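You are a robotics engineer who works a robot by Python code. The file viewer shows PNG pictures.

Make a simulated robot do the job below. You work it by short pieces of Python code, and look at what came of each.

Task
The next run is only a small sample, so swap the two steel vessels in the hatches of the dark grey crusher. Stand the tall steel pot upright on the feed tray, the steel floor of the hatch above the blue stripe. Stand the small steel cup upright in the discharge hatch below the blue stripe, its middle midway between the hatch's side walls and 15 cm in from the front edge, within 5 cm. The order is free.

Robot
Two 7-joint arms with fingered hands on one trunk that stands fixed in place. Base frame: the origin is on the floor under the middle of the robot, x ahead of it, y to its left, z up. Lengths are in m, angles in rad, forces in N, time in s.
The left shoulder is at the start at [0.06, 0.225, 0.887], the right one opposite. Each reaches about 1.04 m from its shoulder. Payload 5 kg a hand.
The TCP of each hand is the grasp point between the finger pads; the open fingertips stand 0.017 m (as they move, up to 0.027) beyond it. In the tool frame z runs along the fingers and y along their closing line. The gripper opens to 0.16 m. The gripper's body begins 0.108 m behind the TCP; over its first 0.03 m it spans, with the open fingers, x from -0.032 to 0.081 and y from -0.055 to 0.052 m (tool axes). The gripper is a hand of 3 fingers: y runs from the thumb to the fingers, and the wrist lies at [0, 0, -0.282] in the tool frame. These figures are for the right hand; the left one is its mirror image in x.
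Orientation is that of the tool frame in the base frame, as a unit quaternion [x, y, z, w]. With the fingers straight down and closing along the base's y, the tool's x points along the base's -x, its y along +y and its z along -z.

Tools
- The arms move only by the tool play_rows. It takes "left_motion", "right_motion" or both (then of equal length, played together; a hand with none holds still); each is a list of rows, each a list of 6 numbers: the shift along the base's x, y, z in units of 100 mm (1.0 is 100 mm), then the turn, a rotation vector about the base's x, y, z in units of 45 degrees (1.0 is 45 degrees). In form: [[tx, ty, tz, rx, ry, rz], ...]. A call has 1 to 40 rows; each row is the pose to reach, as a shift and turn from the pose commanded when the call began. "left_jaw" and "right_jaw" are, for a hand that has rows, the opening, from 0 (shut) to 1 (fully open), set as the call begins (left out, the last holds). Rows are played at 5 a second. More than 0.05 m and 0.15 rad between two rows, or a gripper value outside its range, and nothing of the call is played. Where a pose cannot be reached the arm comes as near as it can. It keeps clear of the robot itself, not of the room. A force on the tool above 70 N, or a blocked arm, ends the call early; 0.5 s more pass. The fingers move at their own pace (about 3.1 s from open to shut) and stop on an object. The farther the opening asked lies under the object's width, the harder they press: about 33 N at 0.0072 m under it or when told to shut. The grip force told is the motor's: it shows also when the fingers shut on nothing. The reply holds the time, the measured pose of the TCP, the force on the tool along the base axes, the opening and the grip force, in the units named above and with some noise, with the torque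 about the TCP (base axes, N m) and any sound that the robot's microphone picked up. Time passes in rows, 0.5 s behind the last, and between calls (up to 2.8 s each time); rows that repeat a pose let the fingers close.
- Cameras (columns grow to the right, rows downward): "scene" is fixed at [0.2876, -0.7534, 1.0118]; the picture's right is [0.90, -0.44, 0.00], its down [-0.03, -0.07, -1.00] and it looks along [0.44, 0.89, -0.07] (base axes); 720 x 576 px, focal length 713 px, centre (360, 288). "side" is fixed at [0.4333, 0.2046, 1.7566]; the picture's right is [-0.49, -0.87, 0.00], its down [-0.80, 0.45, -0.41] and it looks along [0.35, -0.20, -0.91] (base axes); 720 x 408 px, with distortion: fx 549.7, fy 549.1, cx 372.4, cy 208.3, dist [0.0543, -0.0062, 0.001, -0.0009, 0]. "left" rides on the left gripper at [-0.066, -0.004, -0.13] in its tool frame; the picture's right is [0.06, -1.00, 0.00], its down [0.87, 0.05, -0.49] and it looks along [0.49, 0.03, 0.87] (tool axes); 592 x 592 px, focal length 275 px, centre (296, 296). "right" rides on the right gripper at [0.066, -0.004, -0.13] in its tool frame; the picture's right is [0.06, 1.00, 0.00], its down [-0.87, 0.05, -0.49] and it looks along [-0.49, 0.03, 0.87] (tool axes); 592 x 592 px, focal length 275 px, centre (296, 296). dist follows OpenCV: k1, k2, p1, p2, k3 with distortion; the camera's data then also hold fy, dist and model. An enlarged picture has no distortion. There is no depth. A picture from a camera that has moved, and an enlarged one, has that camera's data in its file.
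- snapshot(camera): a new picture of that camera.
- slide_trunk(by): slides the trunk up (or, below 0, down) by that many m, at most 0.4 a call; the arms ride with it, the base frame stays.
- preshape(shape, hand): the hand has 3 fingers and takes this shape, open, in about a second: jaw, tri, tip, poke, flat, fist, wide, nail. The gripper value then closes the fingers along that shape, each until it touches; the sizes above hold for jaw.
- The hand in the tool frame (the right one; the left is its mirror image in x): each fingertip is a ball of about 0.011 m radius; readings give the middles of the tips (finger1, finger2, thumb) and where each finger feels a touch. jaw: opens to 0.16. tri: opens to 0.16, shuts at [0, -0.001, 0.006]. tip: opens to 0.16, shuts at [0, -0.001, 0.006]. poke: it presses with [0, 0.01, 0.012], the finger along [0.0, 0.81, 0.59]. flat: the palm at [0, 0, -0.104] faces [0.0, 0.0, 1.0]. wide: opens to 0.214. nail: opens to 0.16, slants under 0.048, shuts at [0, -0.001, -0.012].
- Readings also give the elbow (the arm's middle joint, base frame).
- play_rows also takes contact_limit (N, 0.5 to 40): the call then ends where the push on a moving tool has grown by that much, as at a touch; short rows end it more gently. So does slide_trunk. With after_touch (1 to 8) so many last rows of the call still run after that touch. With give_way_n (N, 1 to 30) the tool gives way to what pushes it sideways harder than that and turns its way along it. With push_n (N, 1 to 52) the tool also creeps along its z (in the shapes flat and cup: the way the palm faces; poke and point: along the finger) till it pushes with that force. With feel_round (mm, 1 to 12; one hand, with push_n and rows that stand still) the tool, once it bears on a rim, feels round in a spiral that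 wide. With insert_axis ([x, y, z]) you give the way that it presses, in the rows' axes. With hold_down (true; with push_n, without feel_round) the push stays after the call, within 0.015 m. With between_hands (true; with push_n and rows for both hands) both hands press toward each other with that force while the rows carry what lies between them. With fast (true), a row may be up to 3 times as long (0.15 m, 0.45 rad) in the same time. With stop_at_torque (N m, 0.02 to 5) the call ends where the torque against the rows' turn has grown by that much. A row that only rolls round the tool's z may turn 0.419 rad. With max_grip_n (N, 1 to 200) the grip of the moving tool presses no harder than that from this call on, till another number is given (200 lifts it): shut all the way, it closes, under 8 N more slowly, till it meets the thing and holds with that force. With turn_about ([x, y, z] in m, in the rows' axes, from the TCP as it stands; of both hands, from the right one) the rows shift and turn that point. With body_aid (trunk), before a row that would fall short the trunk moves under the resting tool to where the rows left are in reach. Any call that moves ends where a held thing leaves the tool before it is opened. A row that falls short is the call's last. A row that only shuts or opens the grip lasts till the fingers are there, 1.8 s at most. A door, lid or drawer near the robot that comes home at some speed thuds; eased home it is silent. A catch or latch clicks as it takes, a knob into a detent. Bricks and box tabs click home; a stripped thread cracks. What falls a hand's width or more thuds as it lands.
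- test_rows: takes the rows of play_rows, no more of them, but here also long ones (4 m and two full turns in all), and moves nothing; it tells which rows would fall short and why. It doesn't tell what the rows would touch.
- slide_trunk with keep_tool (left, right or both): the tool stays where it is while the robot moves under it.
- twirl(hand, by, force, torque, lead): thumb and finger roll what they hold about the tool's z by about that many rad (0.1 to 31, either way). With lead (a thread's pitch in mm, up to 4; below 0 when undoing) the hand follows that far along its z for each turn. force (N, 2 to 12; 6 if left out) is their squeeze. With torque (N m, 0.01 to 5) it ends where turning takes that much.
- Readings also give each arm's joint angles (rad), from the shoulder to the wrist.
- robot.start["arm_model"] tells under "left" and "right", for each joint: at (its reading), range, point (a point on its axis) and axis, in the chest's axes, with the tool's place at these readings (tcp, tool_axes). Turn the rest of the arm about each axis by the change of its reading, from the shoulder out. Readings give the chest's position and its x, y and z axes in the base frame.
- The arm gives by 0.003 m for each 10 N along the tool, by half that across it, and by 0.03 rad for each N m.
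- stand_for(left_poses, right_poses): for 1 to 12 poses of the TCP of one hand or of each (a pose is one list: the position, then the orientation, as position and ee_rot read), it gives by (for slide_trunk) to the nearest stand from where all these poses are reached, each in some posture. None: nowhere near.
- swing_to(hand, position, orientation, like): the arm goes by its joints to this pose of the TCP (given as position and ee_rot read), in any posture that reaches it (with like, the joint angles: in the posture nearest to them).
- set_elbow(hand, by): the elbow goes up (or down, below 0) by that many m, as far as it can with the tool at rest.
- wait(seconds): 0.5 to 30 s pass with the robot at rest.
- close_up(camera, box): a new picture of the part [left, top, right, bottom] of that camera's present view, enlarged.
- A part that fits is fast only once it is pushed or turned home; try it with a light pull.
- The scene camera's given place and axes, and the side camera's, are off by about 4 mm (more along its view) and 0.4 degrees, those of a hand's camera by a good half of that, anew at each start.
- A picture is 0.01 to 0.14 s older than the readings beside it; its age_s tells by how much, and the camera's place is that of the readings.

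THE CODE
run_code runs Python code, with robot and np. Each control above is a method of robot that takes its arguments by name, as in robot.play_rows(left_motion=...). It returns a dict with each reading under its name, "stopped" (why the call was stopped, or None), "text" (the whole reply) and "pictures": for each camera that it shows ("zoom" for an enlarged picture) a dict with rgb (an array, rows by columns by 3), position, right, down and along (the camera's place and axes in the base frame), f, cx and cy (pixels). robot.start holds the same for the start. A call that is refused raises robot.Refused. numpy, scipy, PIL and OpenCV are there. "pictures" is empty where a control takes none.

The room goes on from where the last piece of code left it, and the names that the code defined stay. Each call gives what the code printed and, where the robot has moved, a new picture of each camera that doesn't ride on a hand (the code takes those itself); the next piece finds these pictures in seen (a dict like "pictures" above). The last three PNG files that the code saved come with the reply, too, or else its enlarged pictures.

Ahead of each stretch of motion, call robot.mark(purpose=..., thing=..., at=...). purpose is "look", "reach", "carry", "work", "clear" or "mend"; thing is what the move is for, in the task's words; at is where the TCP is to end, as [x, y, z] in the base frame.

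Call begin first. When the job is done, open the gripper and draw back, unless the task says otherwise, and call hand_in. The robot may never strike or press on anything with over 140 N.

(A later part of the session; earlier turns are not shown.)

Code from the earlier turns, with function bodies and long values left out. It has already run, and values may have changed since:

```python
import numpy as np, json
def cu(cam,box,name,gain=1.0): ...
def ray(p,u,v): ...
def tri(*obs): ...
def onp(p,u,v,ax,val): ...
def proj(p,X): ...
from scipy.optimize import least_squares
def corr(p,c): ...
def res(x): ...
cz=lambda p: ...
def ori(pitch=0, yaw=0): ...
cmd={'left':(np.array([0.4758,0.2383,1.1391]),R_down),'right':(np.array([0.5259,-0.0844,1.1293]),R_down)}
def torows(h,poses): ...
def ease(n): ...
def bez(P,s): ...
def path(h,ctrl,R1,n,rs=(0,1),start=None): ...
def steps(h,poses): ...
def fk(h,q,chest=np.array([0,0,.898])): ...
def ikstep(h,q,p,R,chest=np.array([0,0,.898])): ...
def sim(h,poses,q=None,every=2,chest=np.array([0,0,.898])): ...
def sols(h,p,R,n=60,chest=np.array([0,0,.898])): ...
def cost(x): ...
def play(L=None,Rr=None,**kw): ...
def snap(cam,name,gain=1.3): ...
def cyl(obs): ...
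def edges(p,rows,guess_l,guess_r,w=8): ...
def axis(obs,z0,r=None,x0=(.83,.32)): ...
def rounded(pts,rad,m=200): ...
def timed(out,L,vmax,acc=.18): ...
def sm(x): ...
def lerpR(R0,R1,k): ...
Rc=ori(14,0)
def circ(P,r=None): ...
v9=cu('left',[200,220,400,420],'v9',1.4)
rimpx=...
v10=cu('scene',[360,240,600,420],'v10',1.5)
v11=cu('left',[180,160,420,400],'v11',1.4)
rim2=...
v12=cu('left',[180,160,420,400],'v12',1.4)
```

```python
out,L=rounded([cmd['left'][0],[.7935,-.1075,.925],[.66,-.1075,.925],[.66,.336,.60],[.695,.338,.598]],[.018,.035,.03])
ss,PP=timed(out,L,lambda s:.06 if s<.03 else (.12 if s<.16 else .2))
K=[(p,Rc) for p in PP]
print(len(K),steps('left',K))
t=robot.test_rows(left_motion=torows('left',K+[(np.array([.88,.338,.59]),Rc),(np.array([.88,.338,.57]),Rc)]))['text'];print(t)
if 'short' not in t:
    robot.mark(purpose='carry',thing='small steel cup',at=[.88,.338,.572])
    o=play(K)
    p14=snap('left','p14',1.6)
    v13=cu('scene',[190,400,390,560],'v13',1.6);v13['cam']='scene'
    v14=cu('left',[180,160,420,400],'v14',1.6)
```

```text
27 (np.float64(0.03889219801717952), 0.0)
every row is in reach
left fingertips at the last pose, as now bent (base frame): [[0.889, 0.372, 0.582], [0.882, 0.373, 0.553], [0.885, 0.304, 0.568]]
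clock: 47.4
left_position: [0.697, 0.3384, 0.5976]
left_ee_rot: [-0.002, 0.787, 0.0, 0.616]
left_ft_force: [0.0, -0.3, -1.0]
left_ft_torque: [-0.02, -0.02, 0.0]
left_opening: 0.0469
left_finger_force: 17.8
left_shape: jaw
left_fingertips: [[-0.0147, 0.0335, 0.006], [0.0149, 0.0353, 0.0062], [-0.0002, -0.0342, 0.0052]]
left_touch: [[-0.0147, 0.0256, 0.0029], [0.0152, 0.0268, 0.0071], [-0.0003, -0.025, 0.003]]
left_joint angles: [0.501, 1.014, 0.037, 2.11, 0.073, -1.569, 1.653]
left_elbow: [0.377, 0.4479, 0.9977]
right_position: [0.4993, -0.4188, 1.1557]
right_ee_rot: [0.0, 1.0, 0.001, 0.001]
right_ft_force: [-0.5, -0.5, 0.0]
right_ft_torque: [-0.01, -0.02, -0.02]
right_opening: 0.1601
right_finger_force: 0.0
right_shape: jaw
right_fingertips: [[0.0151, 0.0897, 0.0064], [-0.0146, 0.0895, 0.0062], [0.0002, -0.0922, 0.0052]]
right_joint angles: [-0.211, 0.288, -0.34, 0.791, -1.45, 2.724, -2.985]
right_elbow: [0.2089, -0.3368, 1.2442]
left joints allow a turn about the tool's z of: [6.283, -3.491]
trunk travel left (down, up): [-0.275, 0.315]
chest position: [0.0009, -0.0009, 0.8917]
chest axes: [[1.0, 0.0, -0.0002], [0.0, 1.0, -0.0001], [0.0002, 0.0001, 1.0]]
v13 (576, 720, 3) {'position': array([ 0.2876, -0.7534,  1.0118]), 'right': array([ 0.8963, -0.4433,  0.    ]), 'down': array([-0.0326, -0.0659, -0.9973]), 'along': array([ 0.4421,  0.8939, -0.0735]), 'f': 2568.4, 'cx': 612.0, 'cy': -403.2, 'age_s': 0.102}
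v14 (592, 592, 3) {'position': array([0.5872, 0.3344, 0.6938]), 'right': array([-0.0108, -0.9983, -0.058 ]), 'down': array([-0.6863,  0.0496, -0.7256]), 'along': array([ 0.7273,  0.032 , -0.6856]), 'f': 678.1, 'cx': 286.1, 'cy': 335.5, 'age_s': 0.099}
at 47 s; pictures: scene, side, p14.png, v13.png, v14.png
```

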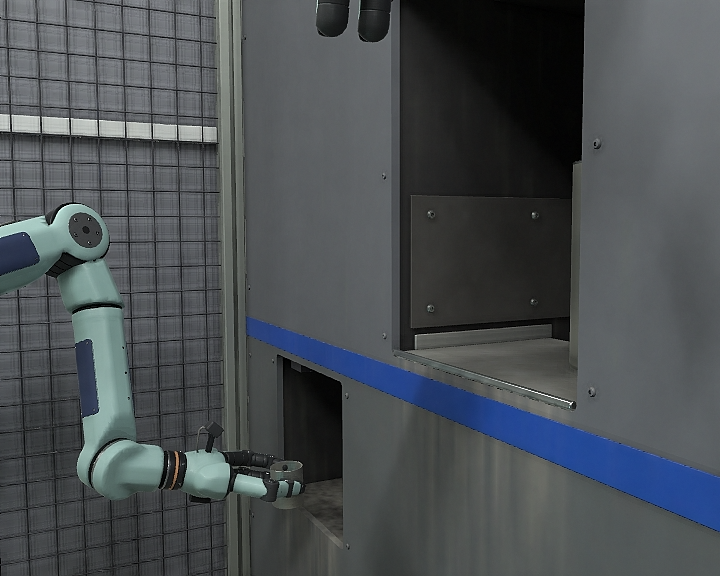

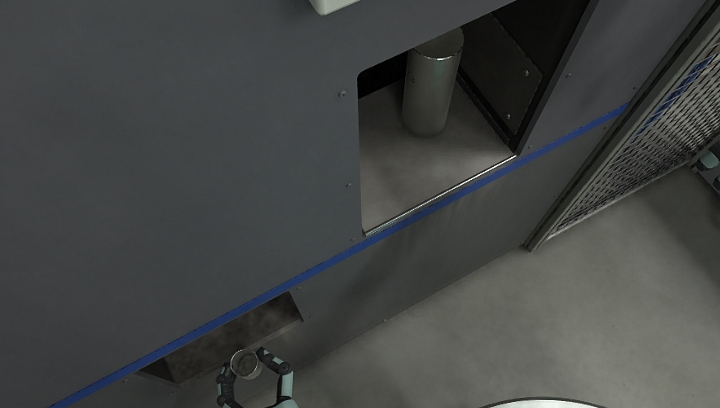

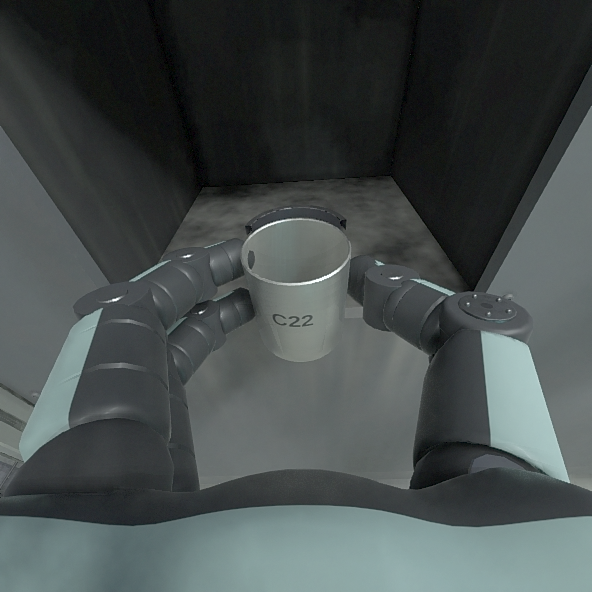

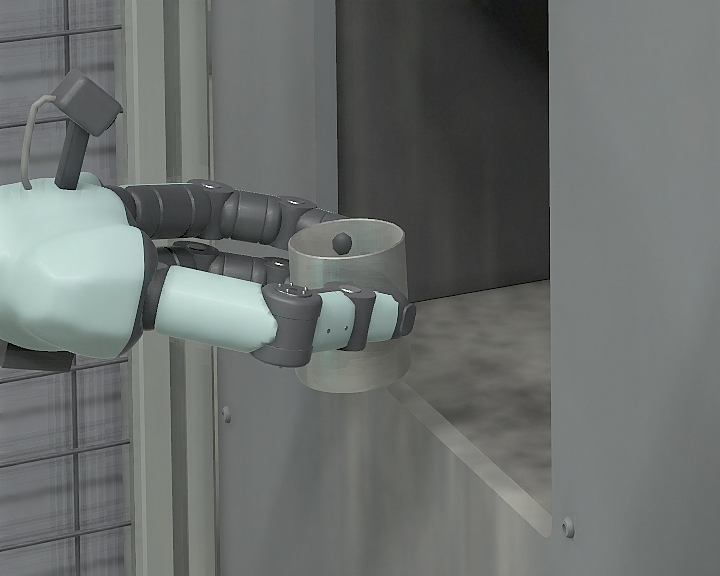

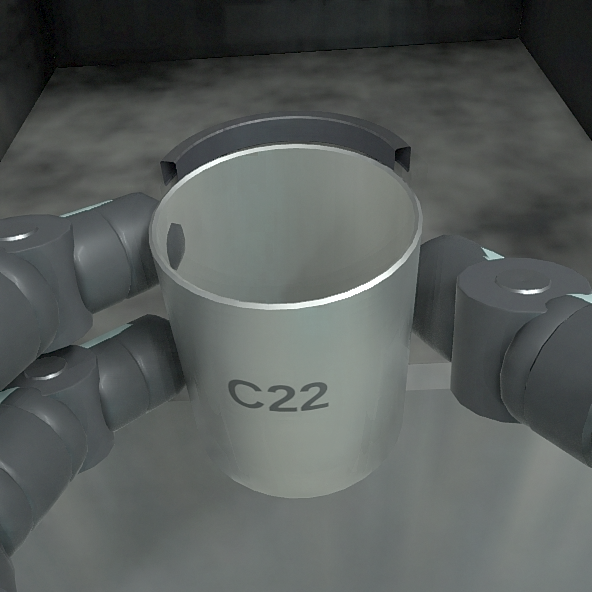

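```python
for zf in (.528,.532,.535):
    print(zf,'sill',onp(v14,430,364,2,zf),onp(v14,430,389,2,zf),'back',onp(v14,55,68,2,zf),onp(v14,521,39,2,zf),'right wall foot',onp(p14,470,287,2,zf))
    print('  stop ends',onp(v14,165,184,2,zf),onp(v14,410,172,2,zf),'inner top arc',circ([onp(v14,u,v,2,zf+.011) for u,v in((176,164),(210,138),(250,122),(295,117),(340,121),(375,134),(396,150))]))
def cupaxis(p,gl,gr,rows,zc,x0):
    return axis(edges(p,rows,gl,gr,w=5),zc,.0262,x0=x0)
def circ3(p,px,r=.0262,x0=None):
    # rim circle in 3D: centre + tilt
    def r_(a):
        n=np.array([a[3],a[4],1]);n/=np.linalg.norm(n);out=[]
        for u,v in px:
            o_,d=ray(p,u,v);X=o_+d*((a[:3]-o_)@n)/(d@n);out.append(np.linalg.norm(X-a[:3])-r)
        return out
    f=least_squares(r_,[*x0,0,0]);return f.x[:3].round(4),np.degrees(f.x[3:]).round(1),np.abs(f.fun).max().round(5)
print('at grasp',circ3(v12,((150,230),(170,187),(225,156),(295,145),(360,156),(404,184),(421,217),(402,256),(350,286),(275,302),(210,291),(165,264)),x0=(.797,-.107,.92)))
print('now',circ3(v14,((149,235),(170,188),(225,156),(295,144),(360,156),(405,186),(423,220),(403,261),(350,293),(275,309),(210,298),(165,270)),x0=(.70,.338,.62)))
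cv=cz(v13);a=onp(cv,289,246,1,.35);b=onp(cv,296,372,1,.35);c=onp(cv,405,236,1,.325);d_=onp(cv,411,358,1,.325);print(a,b,c,d_)
o_,d=ray(cv,355,393);c=np.array([.70,.338]);t=(np.linalg.norm(c-o_[:2])-.026)/np.linalg.norm(d[:2]);print('base near edge',o_+t*d)
```

```text
0.528 sill [0.7457 0.2939 0.528 ] [0.7345 0.2958 0.528 ] back [1.0247 0.4884 0.528 ] [1.0241 0.1912 0.528 ] right wall foot [0.7635 0.1916 0.528 ]
  stop ends [0.8724 0.3988 0.528 ] [0.8706 0.2828 0.528 ] inner top arc (array([0.8597, 0.3402, 0.0519]), np.float64(0.0011))
0.532 sill [0.7418 0.2949 0.532 ] [0.7309 0.2967 0.532 ] back [1.0142 0.4847 0.532 ] [1.0136 0.1946 0.532 ] right wall foot [0.7593 0.1951 0.532 ]
  stop ends [0.8655 0.3972 0.532 ] [0.8637 0.284  0.532 ] inner top arc (array([0.8527, 0.3401, 0.0506]), np.float64(0.0011))
0.535 sill [0.739  0.2956 0.535 ] [0.7283 0.2974 0.535 ] back [1.0063 0.4819 0.535 ] [1.0057 0.1972 0.535 ] right wall foot [0.7561 0.1977 0.535 ]
  stop ends [0.8603 0.396  0.535 ] [0.8586 0.2849 0.535 ] inner top arc (array([0.8473, 0.34  , 0.0496]), np.float64(0.0011))
at grasp (array([ 0.7985, -0.1078,  0.9192]), array([-0.8, -0.6]), np.float64(0.00045))
now (array([0.6993, 0.338 , 0.6203]), array([-2.5, -0.3]), np.float64(0.00053))
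[0.6721 0.35   0.6223] [0.6746 0.35   0.562 ] [0.7198 0.325  0.6272] [0.7221 0.325  0.5689]
base near edge [0.69017168 0.31391565 0.56187872]
at 47 s; pictures: none, as the robot has not moved
```

```python
Rc2=ori(16,0)
out,L=rounded([cmd['left'][0],[.845,.337,.596],[.865,.337,.585]],[.015])
ss,PP=timed(out,L,lambda s:.11,acc=.12)
J=[(p,lerpR(Rc,Rc2,sm(s/.1))) for s,p in zip(ss,PP)]
print(len(J),steps('left',J))
o=play(J)
p15=snap('left','p15',1.8)
v15=cu('left',[180,160,420,400],'v15',1.9)
```

```text
13 (np.float64(0.0210062226596484), 0.010023152369757182)
clock: 50.4
left_position: [0.8639, 0.3368, 0.5839]
left_ee_rot: [0.0, 0.798, -0.002, 0.602]
left_ft_force: [0.1, 1.2, -1.6]
left_ft_torque: [0.03, 0.01, -0.01]
left_opening: 0.0469
left_finger_force: 18.3
left_shape: jaw
left_fingertips: [[-0.0147, 0.0335, 0.006], [0.0149, 0.0353, 0.0062], [-0.0002, -0.0342, 0.0052]]
left_touch: [[-0.0141, 0.0257, 0.0025], [0.0147, 0.0267, 0.0056], [0.0007, -0.0248, 0.0032]]
left_joint angles: [0.325, 1.154, -0.014, 1.564, -0.007, -1.058, 1.63]
left_elbow: [0.4218, 0.3831, 0.9643]
right_position: [0.4995, -0.4188, 1.1556]
right_ee_rot: [0.0, 1.0, 0.001, 0.001]
right_ft_force: [0.2, 0.1, -0.1]
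right_ft_torque: [-0.01, 0.04, 0.02]
right_opening: 0.1601
right_finger_force: 0.0
right_shape: jaw
right_fingertips: [[0.0151, 0.0897, 0.0064], [-0.0146, 0.0895, 0.0062], [0.0002, -0.0922, 0.0052]]
right_joint angles: [-0.211, 0.288, -0.339, 0.794, -1.447, 2.719, -2.979]
right_elbow: [0.2078, -0.3353, 1.2471]
left joints allow a turn about the tool's z of: [6.283, -3.665]
trunk travel left (down, up): [-0.275, 0.315]
chest position: [0.0011, -0.0009, 0.8922]
chest axes: [[1.0, 0.0, -0.0003], [0.0, 1.0, -0.0001], [0.0003, 0.0001, 1.0]]
v15 (592, 592, 3) {'position': array([0.758 , 0.3326, 0.6818]), 'right': array([-0.0174, -0.9983, -0.0559]), 'down': array([-0.7115,  0.0516, -0.7008]), 'along': array([ 0.7025,  0.0276, -0.7113]), 'f': 678.1, 'cx': 286.1, 'cy': 335.5, 'age_s': 0.085}
at 50 s; pictures: scene, side, p15.png, v15.png
```

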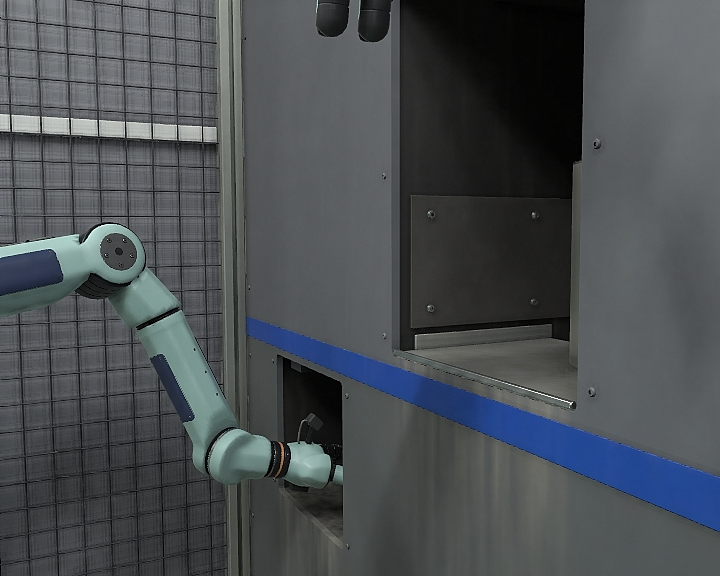

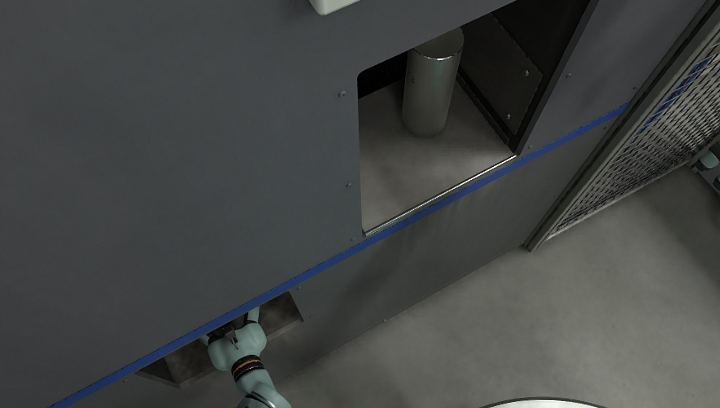

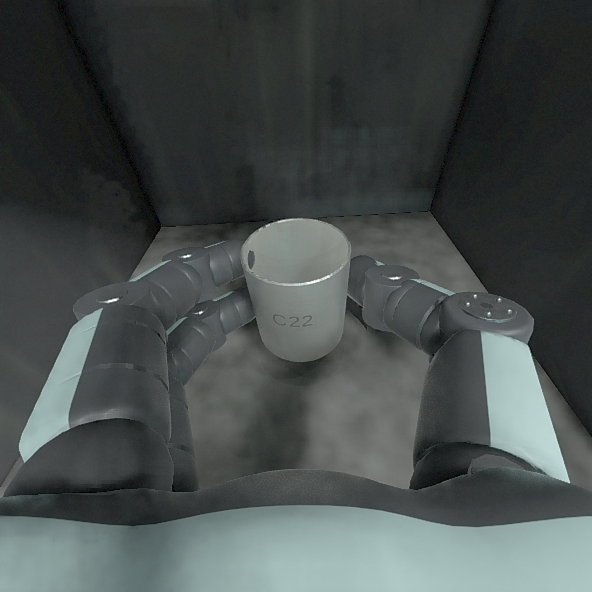

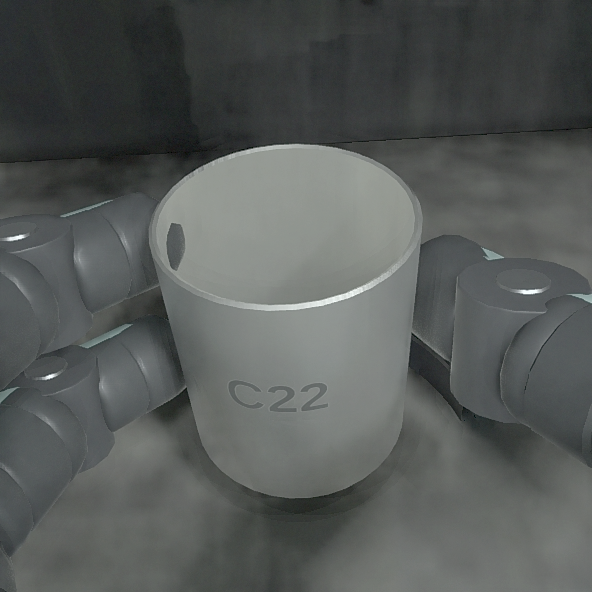

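```python
print(tri((p15,161,226),(v14,55,68)),tri((p15,431,211),(v14,521,39)))
print('stop inner right end',[onp(v15,461,419,2,z_) for z_ in(.529,.532)],'inner foot',[onp(v15,412,370,2,z_) for z_ in(.529,.532)])
print('cup',circ3(v15,((149,235),(170,188),(225,156),(295,144),(360,156),(405,186),(423,220),(403,261),(350,293),(275,309),(210,298),(165,270)),x0=(.868,.338,.605)))
```

```text
(array([1.0443, 0.4949, 0.5201]), [0.0006, 0.0006]) (array([1.034 , 0.188 , 0.5242]), [0.0001, 0.0001])
stop inner right end [array([0.8729, 0.2905, 0.529 ]), array([0.8706, 0.2914, 0.532 ])] inner foot [array([0.8918, 0.3013, 0.529 ]), array([0.8892, 0.3019, 0.532 ])]
cup (array([0.8675, 0.3355, 0.6043]), array([-0.5, -0.2]), np.float64(0.00053))
at 50 s; pictures: none, as the robot has not moved
```

```python
p0=cmd['left'][0]
E=[(p0+[0,0,-dz],Rc2) for dz in np.r_[.003,.006,np.arange(.008,.0216,.0015)]]
o=play(E,contact_limit=3)
p16=snap('left','p16',1.8)
v16=cu('left',[180,160,420,400],'v16',1.9)
```

```text
clock: 53.5
left_position: [0.8654, 0.337, 0.5675]
left_ee_rot: [0.0, 0.798, -0.002, 0.602]
left_ft_force: [0.8, 0.1, -1.2]
left_ft_torque: [-0.02, 0.01, -0.03]
left_opening: 0.0469
left_finger_force: 17.7
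left_shape: jaw
left_fingertips: [[-0.0147, 0.0335, 0.006], [0.0149, 0.0353, 0.0062], [-0.0002, -0.0342, 0.0052]]
left_touch: [[-0.0135, 0.0261, 0.0032], [0.0152, 0.026, 0.0063], [0.0005, -0.0246, 0.0035]]
left_joint angles: [0.337, 1.189, -0.007, 1.534, -0.016, -1.063, 1.628]
left_elbow: [0.4246, 0.383, 0.9485]
right_position: [0.4988, -0.4189, 1.1581]
right_ee_rot: [0.0, 1.0, 0.001, 0.001]
right_ft_force: [0.7, -0.7, 0.8]
right_ft_torque: [0.0, 0.01, 0.0]
right_opening: 0.1601
right_finger_force: 0.1
right_shape: jaw
right_fingertips: [[0.0151, 0.0897, 0.0064], [-0.0146, 0.0895, 0.0062], [0.0002, -0.0922, 0.0052]]
right_joint angles: [-0.215, 0.288, -0.346, 0.787, -1.461, 2.738, -2.998]
right_elbow: [0.2085, -0.3349, 1.2482]
left joints allow a turn about the tool's z of: [6.283, -3.665]
trunk travel left (down, up): [-0.276, 0.314]
chest position: [0.0011, -0.001, 0.8921]
chest axes: [[1.0, 0.0, -0.0003], [0.0, 1.0, 0.0], [0.0003, 0.0, 1.0]]
stopped in row 12 (left hand): the force on the tool changed by as much as was asked; the commanded pose now lies on the row's line, as far along as the tool got
v16 (592, 592, 3) {'position': array([0.7577, 0.333 , 0.6658]), 'right': array([-0.0165, -0.9983, -0.0561]), 'down': array([-0.7121,  0.051 , -0.7002]), 'along': array([ 0.7019,  0.0284, -0.7117]), 'f': 678.1, 'cx': 286.1, 'cy': 335.5, 'age_s': 0.101}
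at 54 s; pictures: scene, side, p16.png, v16.png
```

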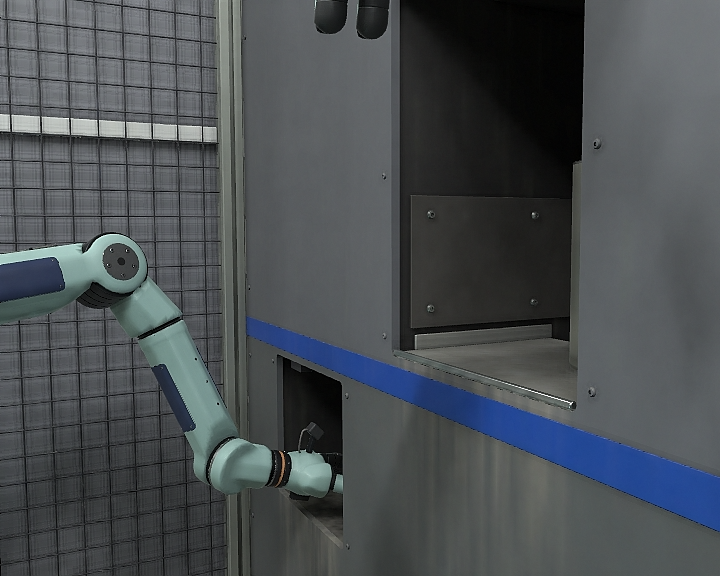

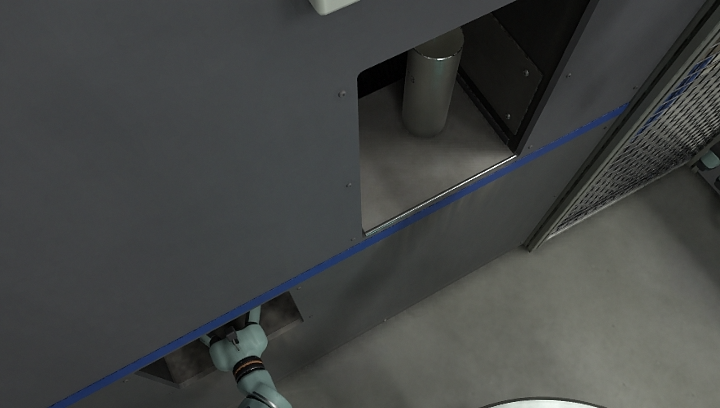

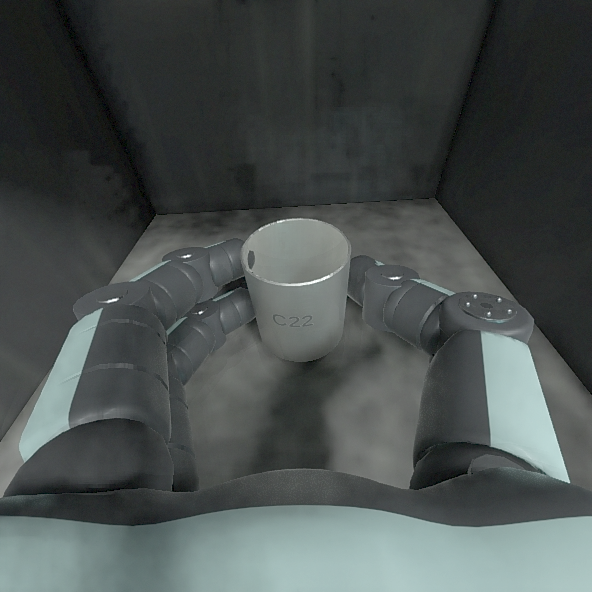

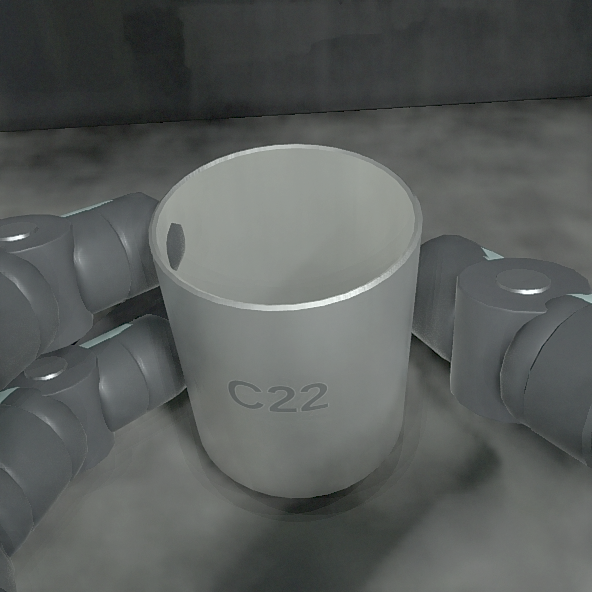

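```python
cmd['left']=(np.array([.8654,.337,.5675]),Rc2)
p0=cmd['left'][0]
o=play([(p0+[0,0,-dz],Rc2) for dz in (.001,.002)])
v17=cu('left',[180,160,420,400],'v17',1.9)
```

```text
clock: 54.4
left_position: [0.8652, 0.3369, 0.5652]
left_ee_rot: [0.0, 0.798, -0.002, 0.602]
left_ft_force: [-0.2, -0.2, -1.8]
left_ft_torque: [-0.02, 0.01, 0.04]
left_opening: 0.0469
left_finger_force: 17.9
left_shape: jaw
left_fingertips: [[-0.0147, 0.0335, 0.006], [0.0149, 0.0353, 0.0062], [-0.0002, -0.0342, 0.0052]]
left_touch: [[-0.0143, 0.0259, 0.0032], [0.015, 0.0271, 0.0072], [-0.0004, -0.0249, 0.0026]]
left_joint angles: [0.339, 1.196, -0.007, 1.529, -0.016, -1.063, 1.628]
left_elbow: [0.4247, 0.384, 0.9486]
right_position: [0.4987, -0.419, 1.1581]
right_ee_rot: [0.0, 1.0, 0.001, 0.001]
right_ft_force: [0.6, 0.3, 0.7]
right_ft_torque: [-0.03, -0.01, -0.01]
right_opening: 0.1601
right_finger_force: 0.0
right_shape: jaw
right_fingertips: [[0.0151, 0.0897, 0.0064], [-0.0146, 0.0895, 0.0062], [0.0002, -0.0922, 0.0052]]
right_joint angles: [-0.215, 0.288, -0.346, 0.787, -1.463, 2.738, -2.998]
right_elbow: [0.2085, -0.3349, 1.2482]
left joints allow a turn about the tool's z of: [6.283, -3.665]
trunk travel left (down, up): [-0.276, 0.314]
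chest position: [0.001, -0.0009, 0.8922]
chest axes: [[1.0, 0.0, -0.0003], [0.0, 1.0, -0.0001], [0.0003, 0.0001, 1.0]]
v17 (592, 592, 3) {'position': array([0.7586, 0.3333, 0.6635]), 'right': array([-0.017 , -0.9983, -0.0559]), 'down': array([-0.7112,  0.0513, -0.7011]), 'along': array([ 0.7027,  0.0279, -0.7109]), 'f': 678.1, 'cx': 286.1, 'cy': 335.5, 'age_s': 0.072}
at 54 s; pictures: scene, side, v17.png
```

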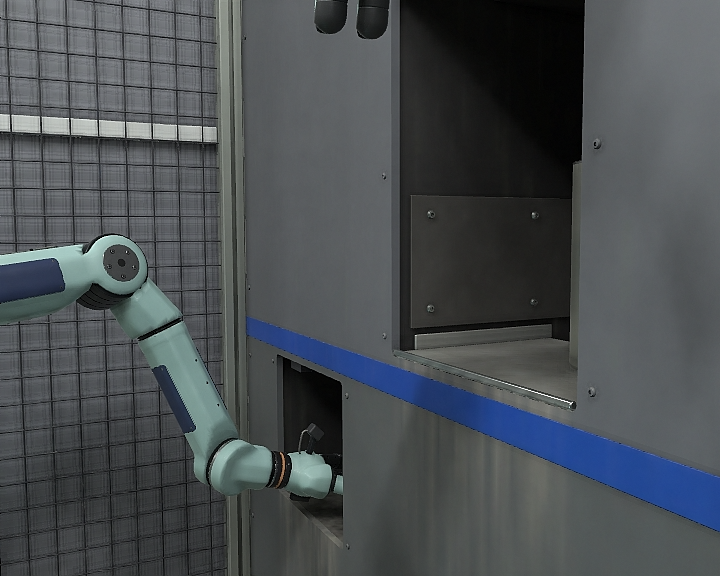

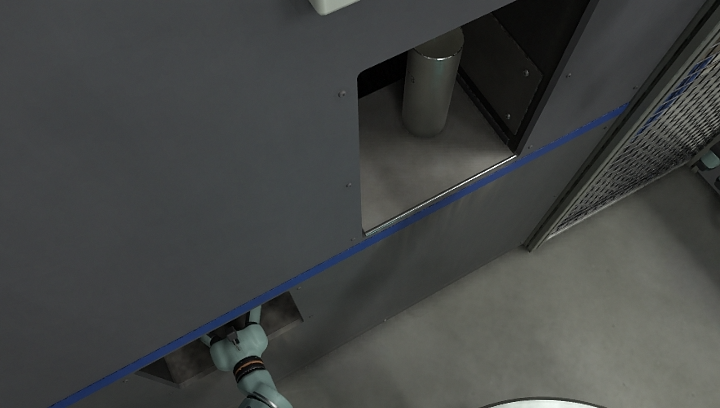

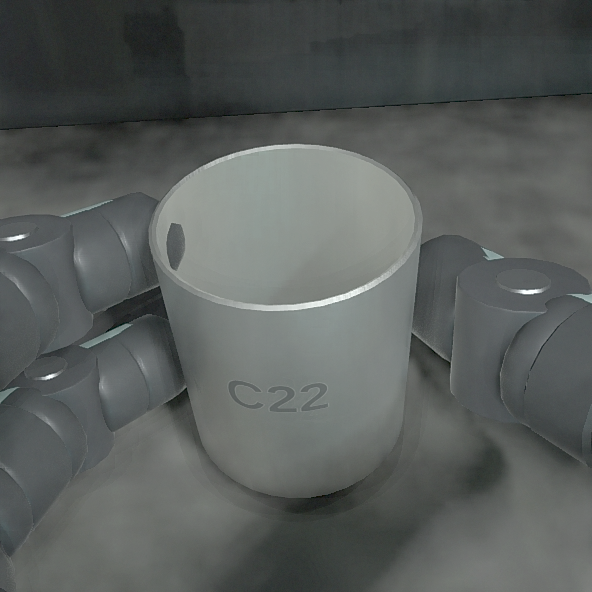

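```python
robot.mark(purpose='clear',thing='small steel cup',at=[.66,.337,.63])
p0=cmd['left'][0]
o=play([(p0+[0,0,-.0012],Rc2)]*4,left_jaw=.43)
v18=cu('left',[180,160,420,400],'v18',1.9)
```

```text
clock: 55.7
left_position: [0.8651, 0.3367, 0.5652]
left_ee_rot: [0.0, 0.798, -0.002, 0.602]
left_ft_force: [-0.9, 0.8, -0.1]
left_mean force: [-0.27, 0.3, -0.22]
left_ft_torque: [0.05, -0.01, -0.01]
left_opening: 0.0682
left_finger_force: 0.0
left_shape: jaw
left_fingertips: [[-0.0147, 0.0442, 0.006], [0.0152, 0.0448, 0.0063], [0.0002, -0.0471, 0.0049]]
left_joint angles: [0.339, 1.196, -0.007, 1.529, -0.016, -1.065, 1.628]
left_elbow: [0.4247, 0.384, 0.9486]
right_position: [0.4985, -0.4191, 1.1582]
right_ee_rot: [0.0, 1.0, 0.001, 0.001]
right_ft_force: [0.6, -0.5, 0.0]
right_mean force: [0.31, -0.12, -0.26]
right_ft_torque: [-0.02, -0.03, -0.03]
right_opening: 0.1601
right_finger_force: 0.2
right_shape: jaw
right_fingertips: [[0.0151, 0.0897, 0.0064], [-0.0146, 0.0895, 0.0062], [0.0002, -0.0922, 0.0052]]
right_joint angles: [-0.215, 0.288, -0.346, 0.787, -1.461, 2.738, -2.998]
right_elbow: [0.2085, -0.3349, 1.2482]
left joints allow a turn about the tool's z of: [6.283, -3.665]
trunk travel left (down, up): [-0.276, 0.314]
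chest position: [0.0009, -0.001, 0.8922]
chest axes: [[1.0, 0.0, -0.0001], [0.0, 1.0, 0.0], [0.0001, 0.0, 1.0]]
v18 (592, 592, 3) {'position': array([0.7585, 0.3331, 0.6635]), 'right': array([-0.0169, -0.9983, -0.0562]), 'down': array([-0.7107,  0.0514, -0.7015]), 'along': array([ 0.7032,  0.0282, -0.7104]), 'f': 678.1, 'cx': 286.1, 'cy': 335.5, 'age_s': 0.09}
at 56 s; pictures: scene, side, v18.png
```

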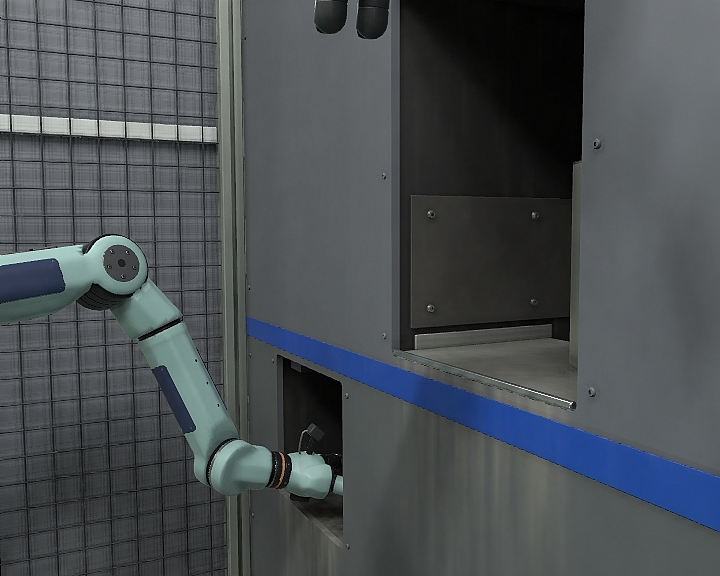

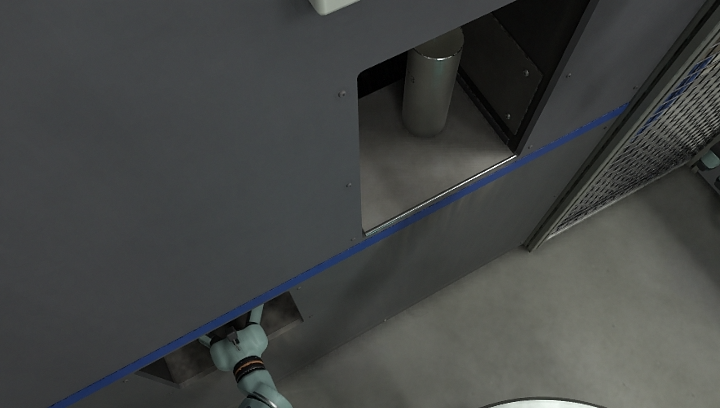

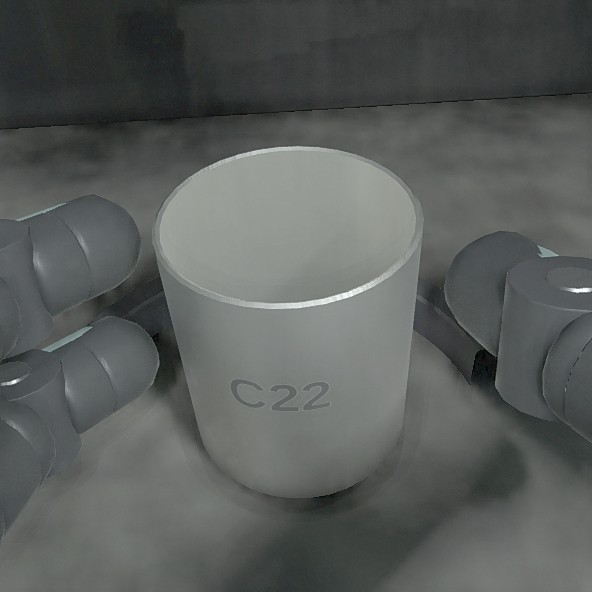

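```python
p0=cmd['left'][0].copy();bk=-Rc2.apply([0,0,1])
o=play([(p0+bk*d,Rc2) for d in (.003,.011,.024,.042,.062)])
if not o['stopped']:
    o=play([(p0+bk*d,Rc2) for d in (.078,.10,.125,.15,.174,.195,.211,.221,.225)],left_jaw=1.0)
p19=snap('left','p19',1.8)
v19=cu('left',[190,130,410,350],'v19',1.8)
v20=cu('side',[350,10,550,200],'v20',1.7);v20['cam']='side'
```

```text
clock: 57.1
left_position: [0.8058, 0.3376, 0.5839]
left_ee_rot: [0.0, 0.798, -0.002, 0.602]
left_ft_force: [0.1, 0.6, 0.5]
left_ft_torque: [0.0, 0.01, 0.01]
left_opening: 0.0685
left_finger_force: 0.1
left_shape: jaw
left_fingertips: [[-0.0157, 0.045, 0.0064], [0.0152, 0.0448, 0.0063], [0.0002, -0.0471, 0.0049]]
left_joint angles: [0.393, 1.093, 0.024, 1.768, 0.024, -1.22, 1.613]
left_elbow: [0.4085, 0.4112, 0.9804]
right_position: [0.4987, -0.4192, 1.1581]
right_ee_rot: [0.0, 1.0, 0.001, 0.001]
right_ft_force: [-0.1, -0.2, 0.0]
right_ft_torque: [0.01, -0.01, 0.0]
right_opening: 0.1601
right_finger_force: 0.0
right_shape: jaw
right_fingertips: [[0.0151, 0.0897, 0.0064], [-0.0146, 0.0895, 0.0062], [0.0002, -0.0922, 0.0052]]
right_joint angles: [-0.215, 0.29, -0.346, 0.787, -1.463, 2.738, -2.998]
right_elbow: [0.2085, -0.3349, 1.2482]
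left joints allow a turn about the tool's z of: [6.283, -3.665]
trunk travel left (down, up): [-0.276, 0.314]
chest position: [0.001, -0.001, 0.8922]
chest axes: [[1.0, 0.0, -0.0002], [0.0, 1.0, 0.0001], [0.0002, -0.0001, 1.0]]
clock: 59.3
left_position: [0.6493, 0.3359, 0.6282]
left_ee_rot: [0.0, 0.798, -0.002, 0.602]
left_ft_force: [0.9, 0.2, -0.1]
left_ft_torque: [-0.01, 0.01, -0.02]
left_opening: 0.16
left_finger_force: 0.1
left_shape: jaw
left_fingertips: [[-0.0145, 0.0911, 0.0048], [0.0155, 0.0909, 0.0059], [-0.0004, -0.0918, 0.0045]]
left_joint angles: [0.536, 0.908, 0.051, 2.29, 0.087, -1.607, 1.63]
left_elbow: [0.3575, 0.4604, 1.0326]
right_position: [0.4984, -0.4191, 1.1582]
right_ee_rot: [0.0, 1.0, 0.001, 0.001]
right_ft_force: [-0.2, -0.3, 0.2]
right_ft_torque: [-0.02, 0.01, 0.05]
right_opening: 0.1601
right_finger_force: 0.1
right_shape: jaw
right_fingertips: [[0.0151, 0.0897, 0.0064], [-0.0146, 0.0895, 0.0062], [0.0002, -0.0922, 0.0052]]
right_joint angles: [-0.215, 0.288, -0.344, 0.789, -1.457, 2.733, -2.991]
right_elbow: [0.2079, -0.3359, 1.2461]
left joints allow a turn about the tool's z of: [6.283, -3.491]
trunk travel left (down, up): [-0.276, 0.314]
chest position: [0.0007, -0.0, 0.8922]
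chest axes: [[1.0, 0.0, 0.0], [0.0, 1.0, 0.0], [0.0, 0.0, 1.0]]
v19 (592, 592, 3) {'position': array([0.5424, 0.3332, 0.7264]), 'right': array([-0.0162, -0.9982, -0.0575]), 'down': array([-0.7114,  0.0519, -0.7009]), 'along': array([ 0.7026,  0.0296, -0.711 ]), 'f': 739.8, 'cx': 285.2, 'cy': 446.7, 'age_s': 0.076}
v20 (411, 720, 3) {'position': array([0.4333, 0.2046, 1.7566]), 'right': array([-0.4926, -0.8703,  0.    ]), 'down': array([-0.7953,  0.4501, -0.4061]), 'along': array([ 0.3534, -0.2   , -0.9138]), 'f': 1196.3, 'cx': 192.0, 'cy': 429.4, 'age_s': 0.071}
at 59 s; pictures: scene, side, p19.png, v19.png, v20.png
```

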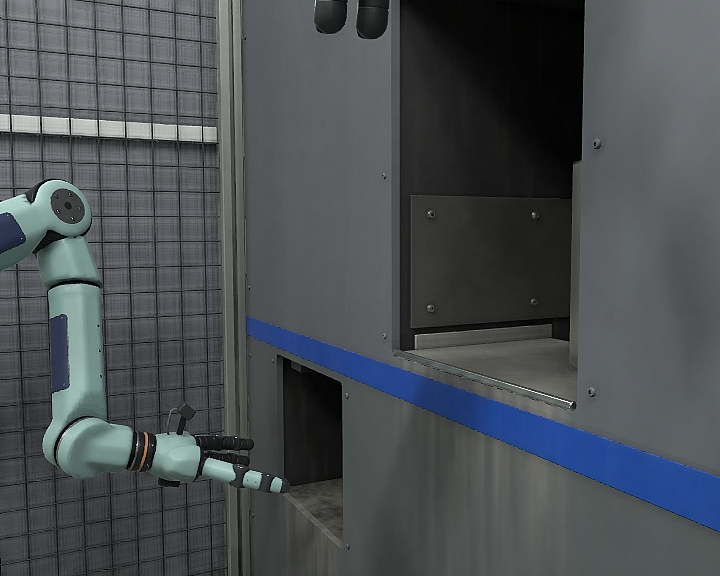

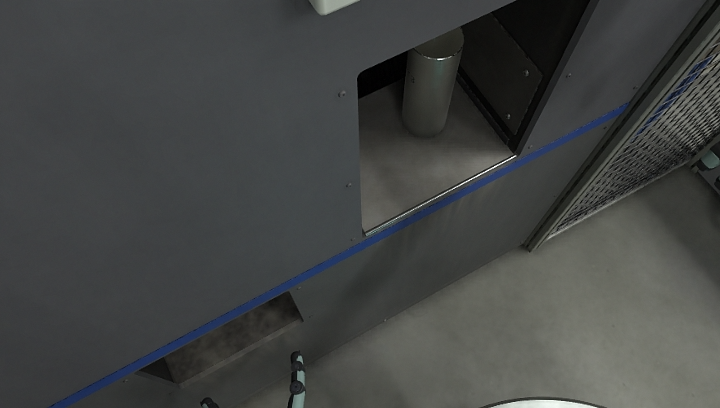

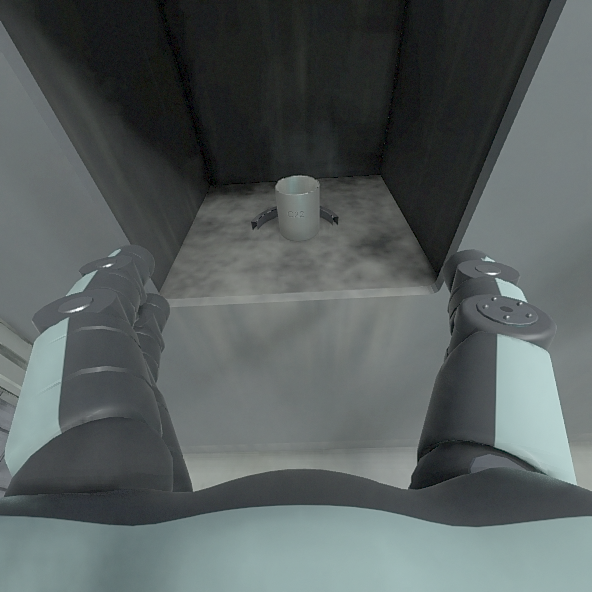

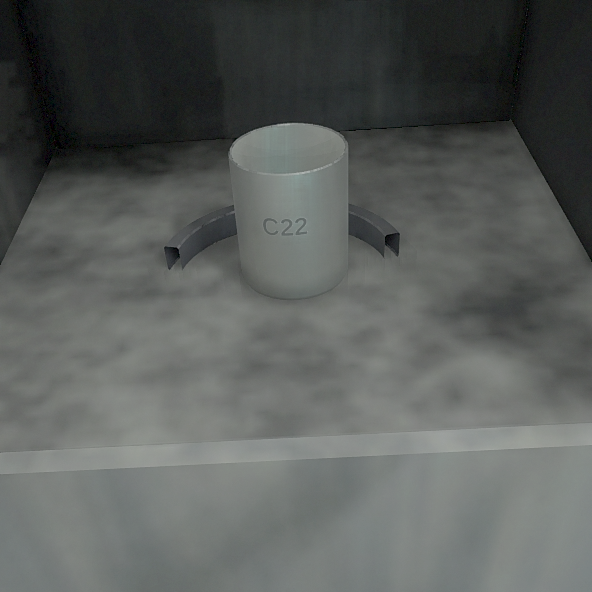

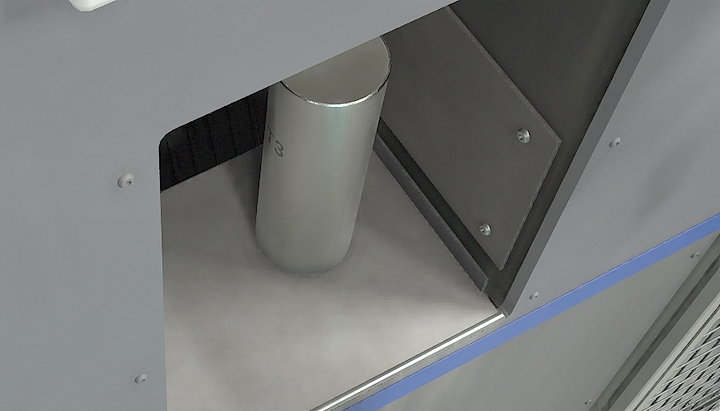

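```python
zf=.527
c=circ([onp(v19,u,v,2,zf) for u,v in((244,279),(258,291),(277,297),(297,298),(320,294),(338,284),(347,272))],r=.026)[0]
edge=onp(v19,300,460,2,zf);wl=onp(v19,55,150,2,zf);wr=onp(v19,512,121,2,zf)
print('cup',c[:2],'in from edge',round(c[0]-edge[0],3),'off middle',round(c[1]-(wl[1]+wr[1])/2,3))
print('pot',circ([onp(cz(v20),u,v,2,.861) for u,v in((257,240),(268,260),(290,272),(315,273),(335,266),(348,250))],r=.0415))
```

```text
cup [0.8636 0.3346] in from edge 0.132 off middle -0.005
pot (array([ 0.8878, -0.1794,  0.026 ]), np.float64(0.0006))
at 59 s; pictures: none, as the robot has not moved
```

Request:
hand_in()

```text
Handed in.
```

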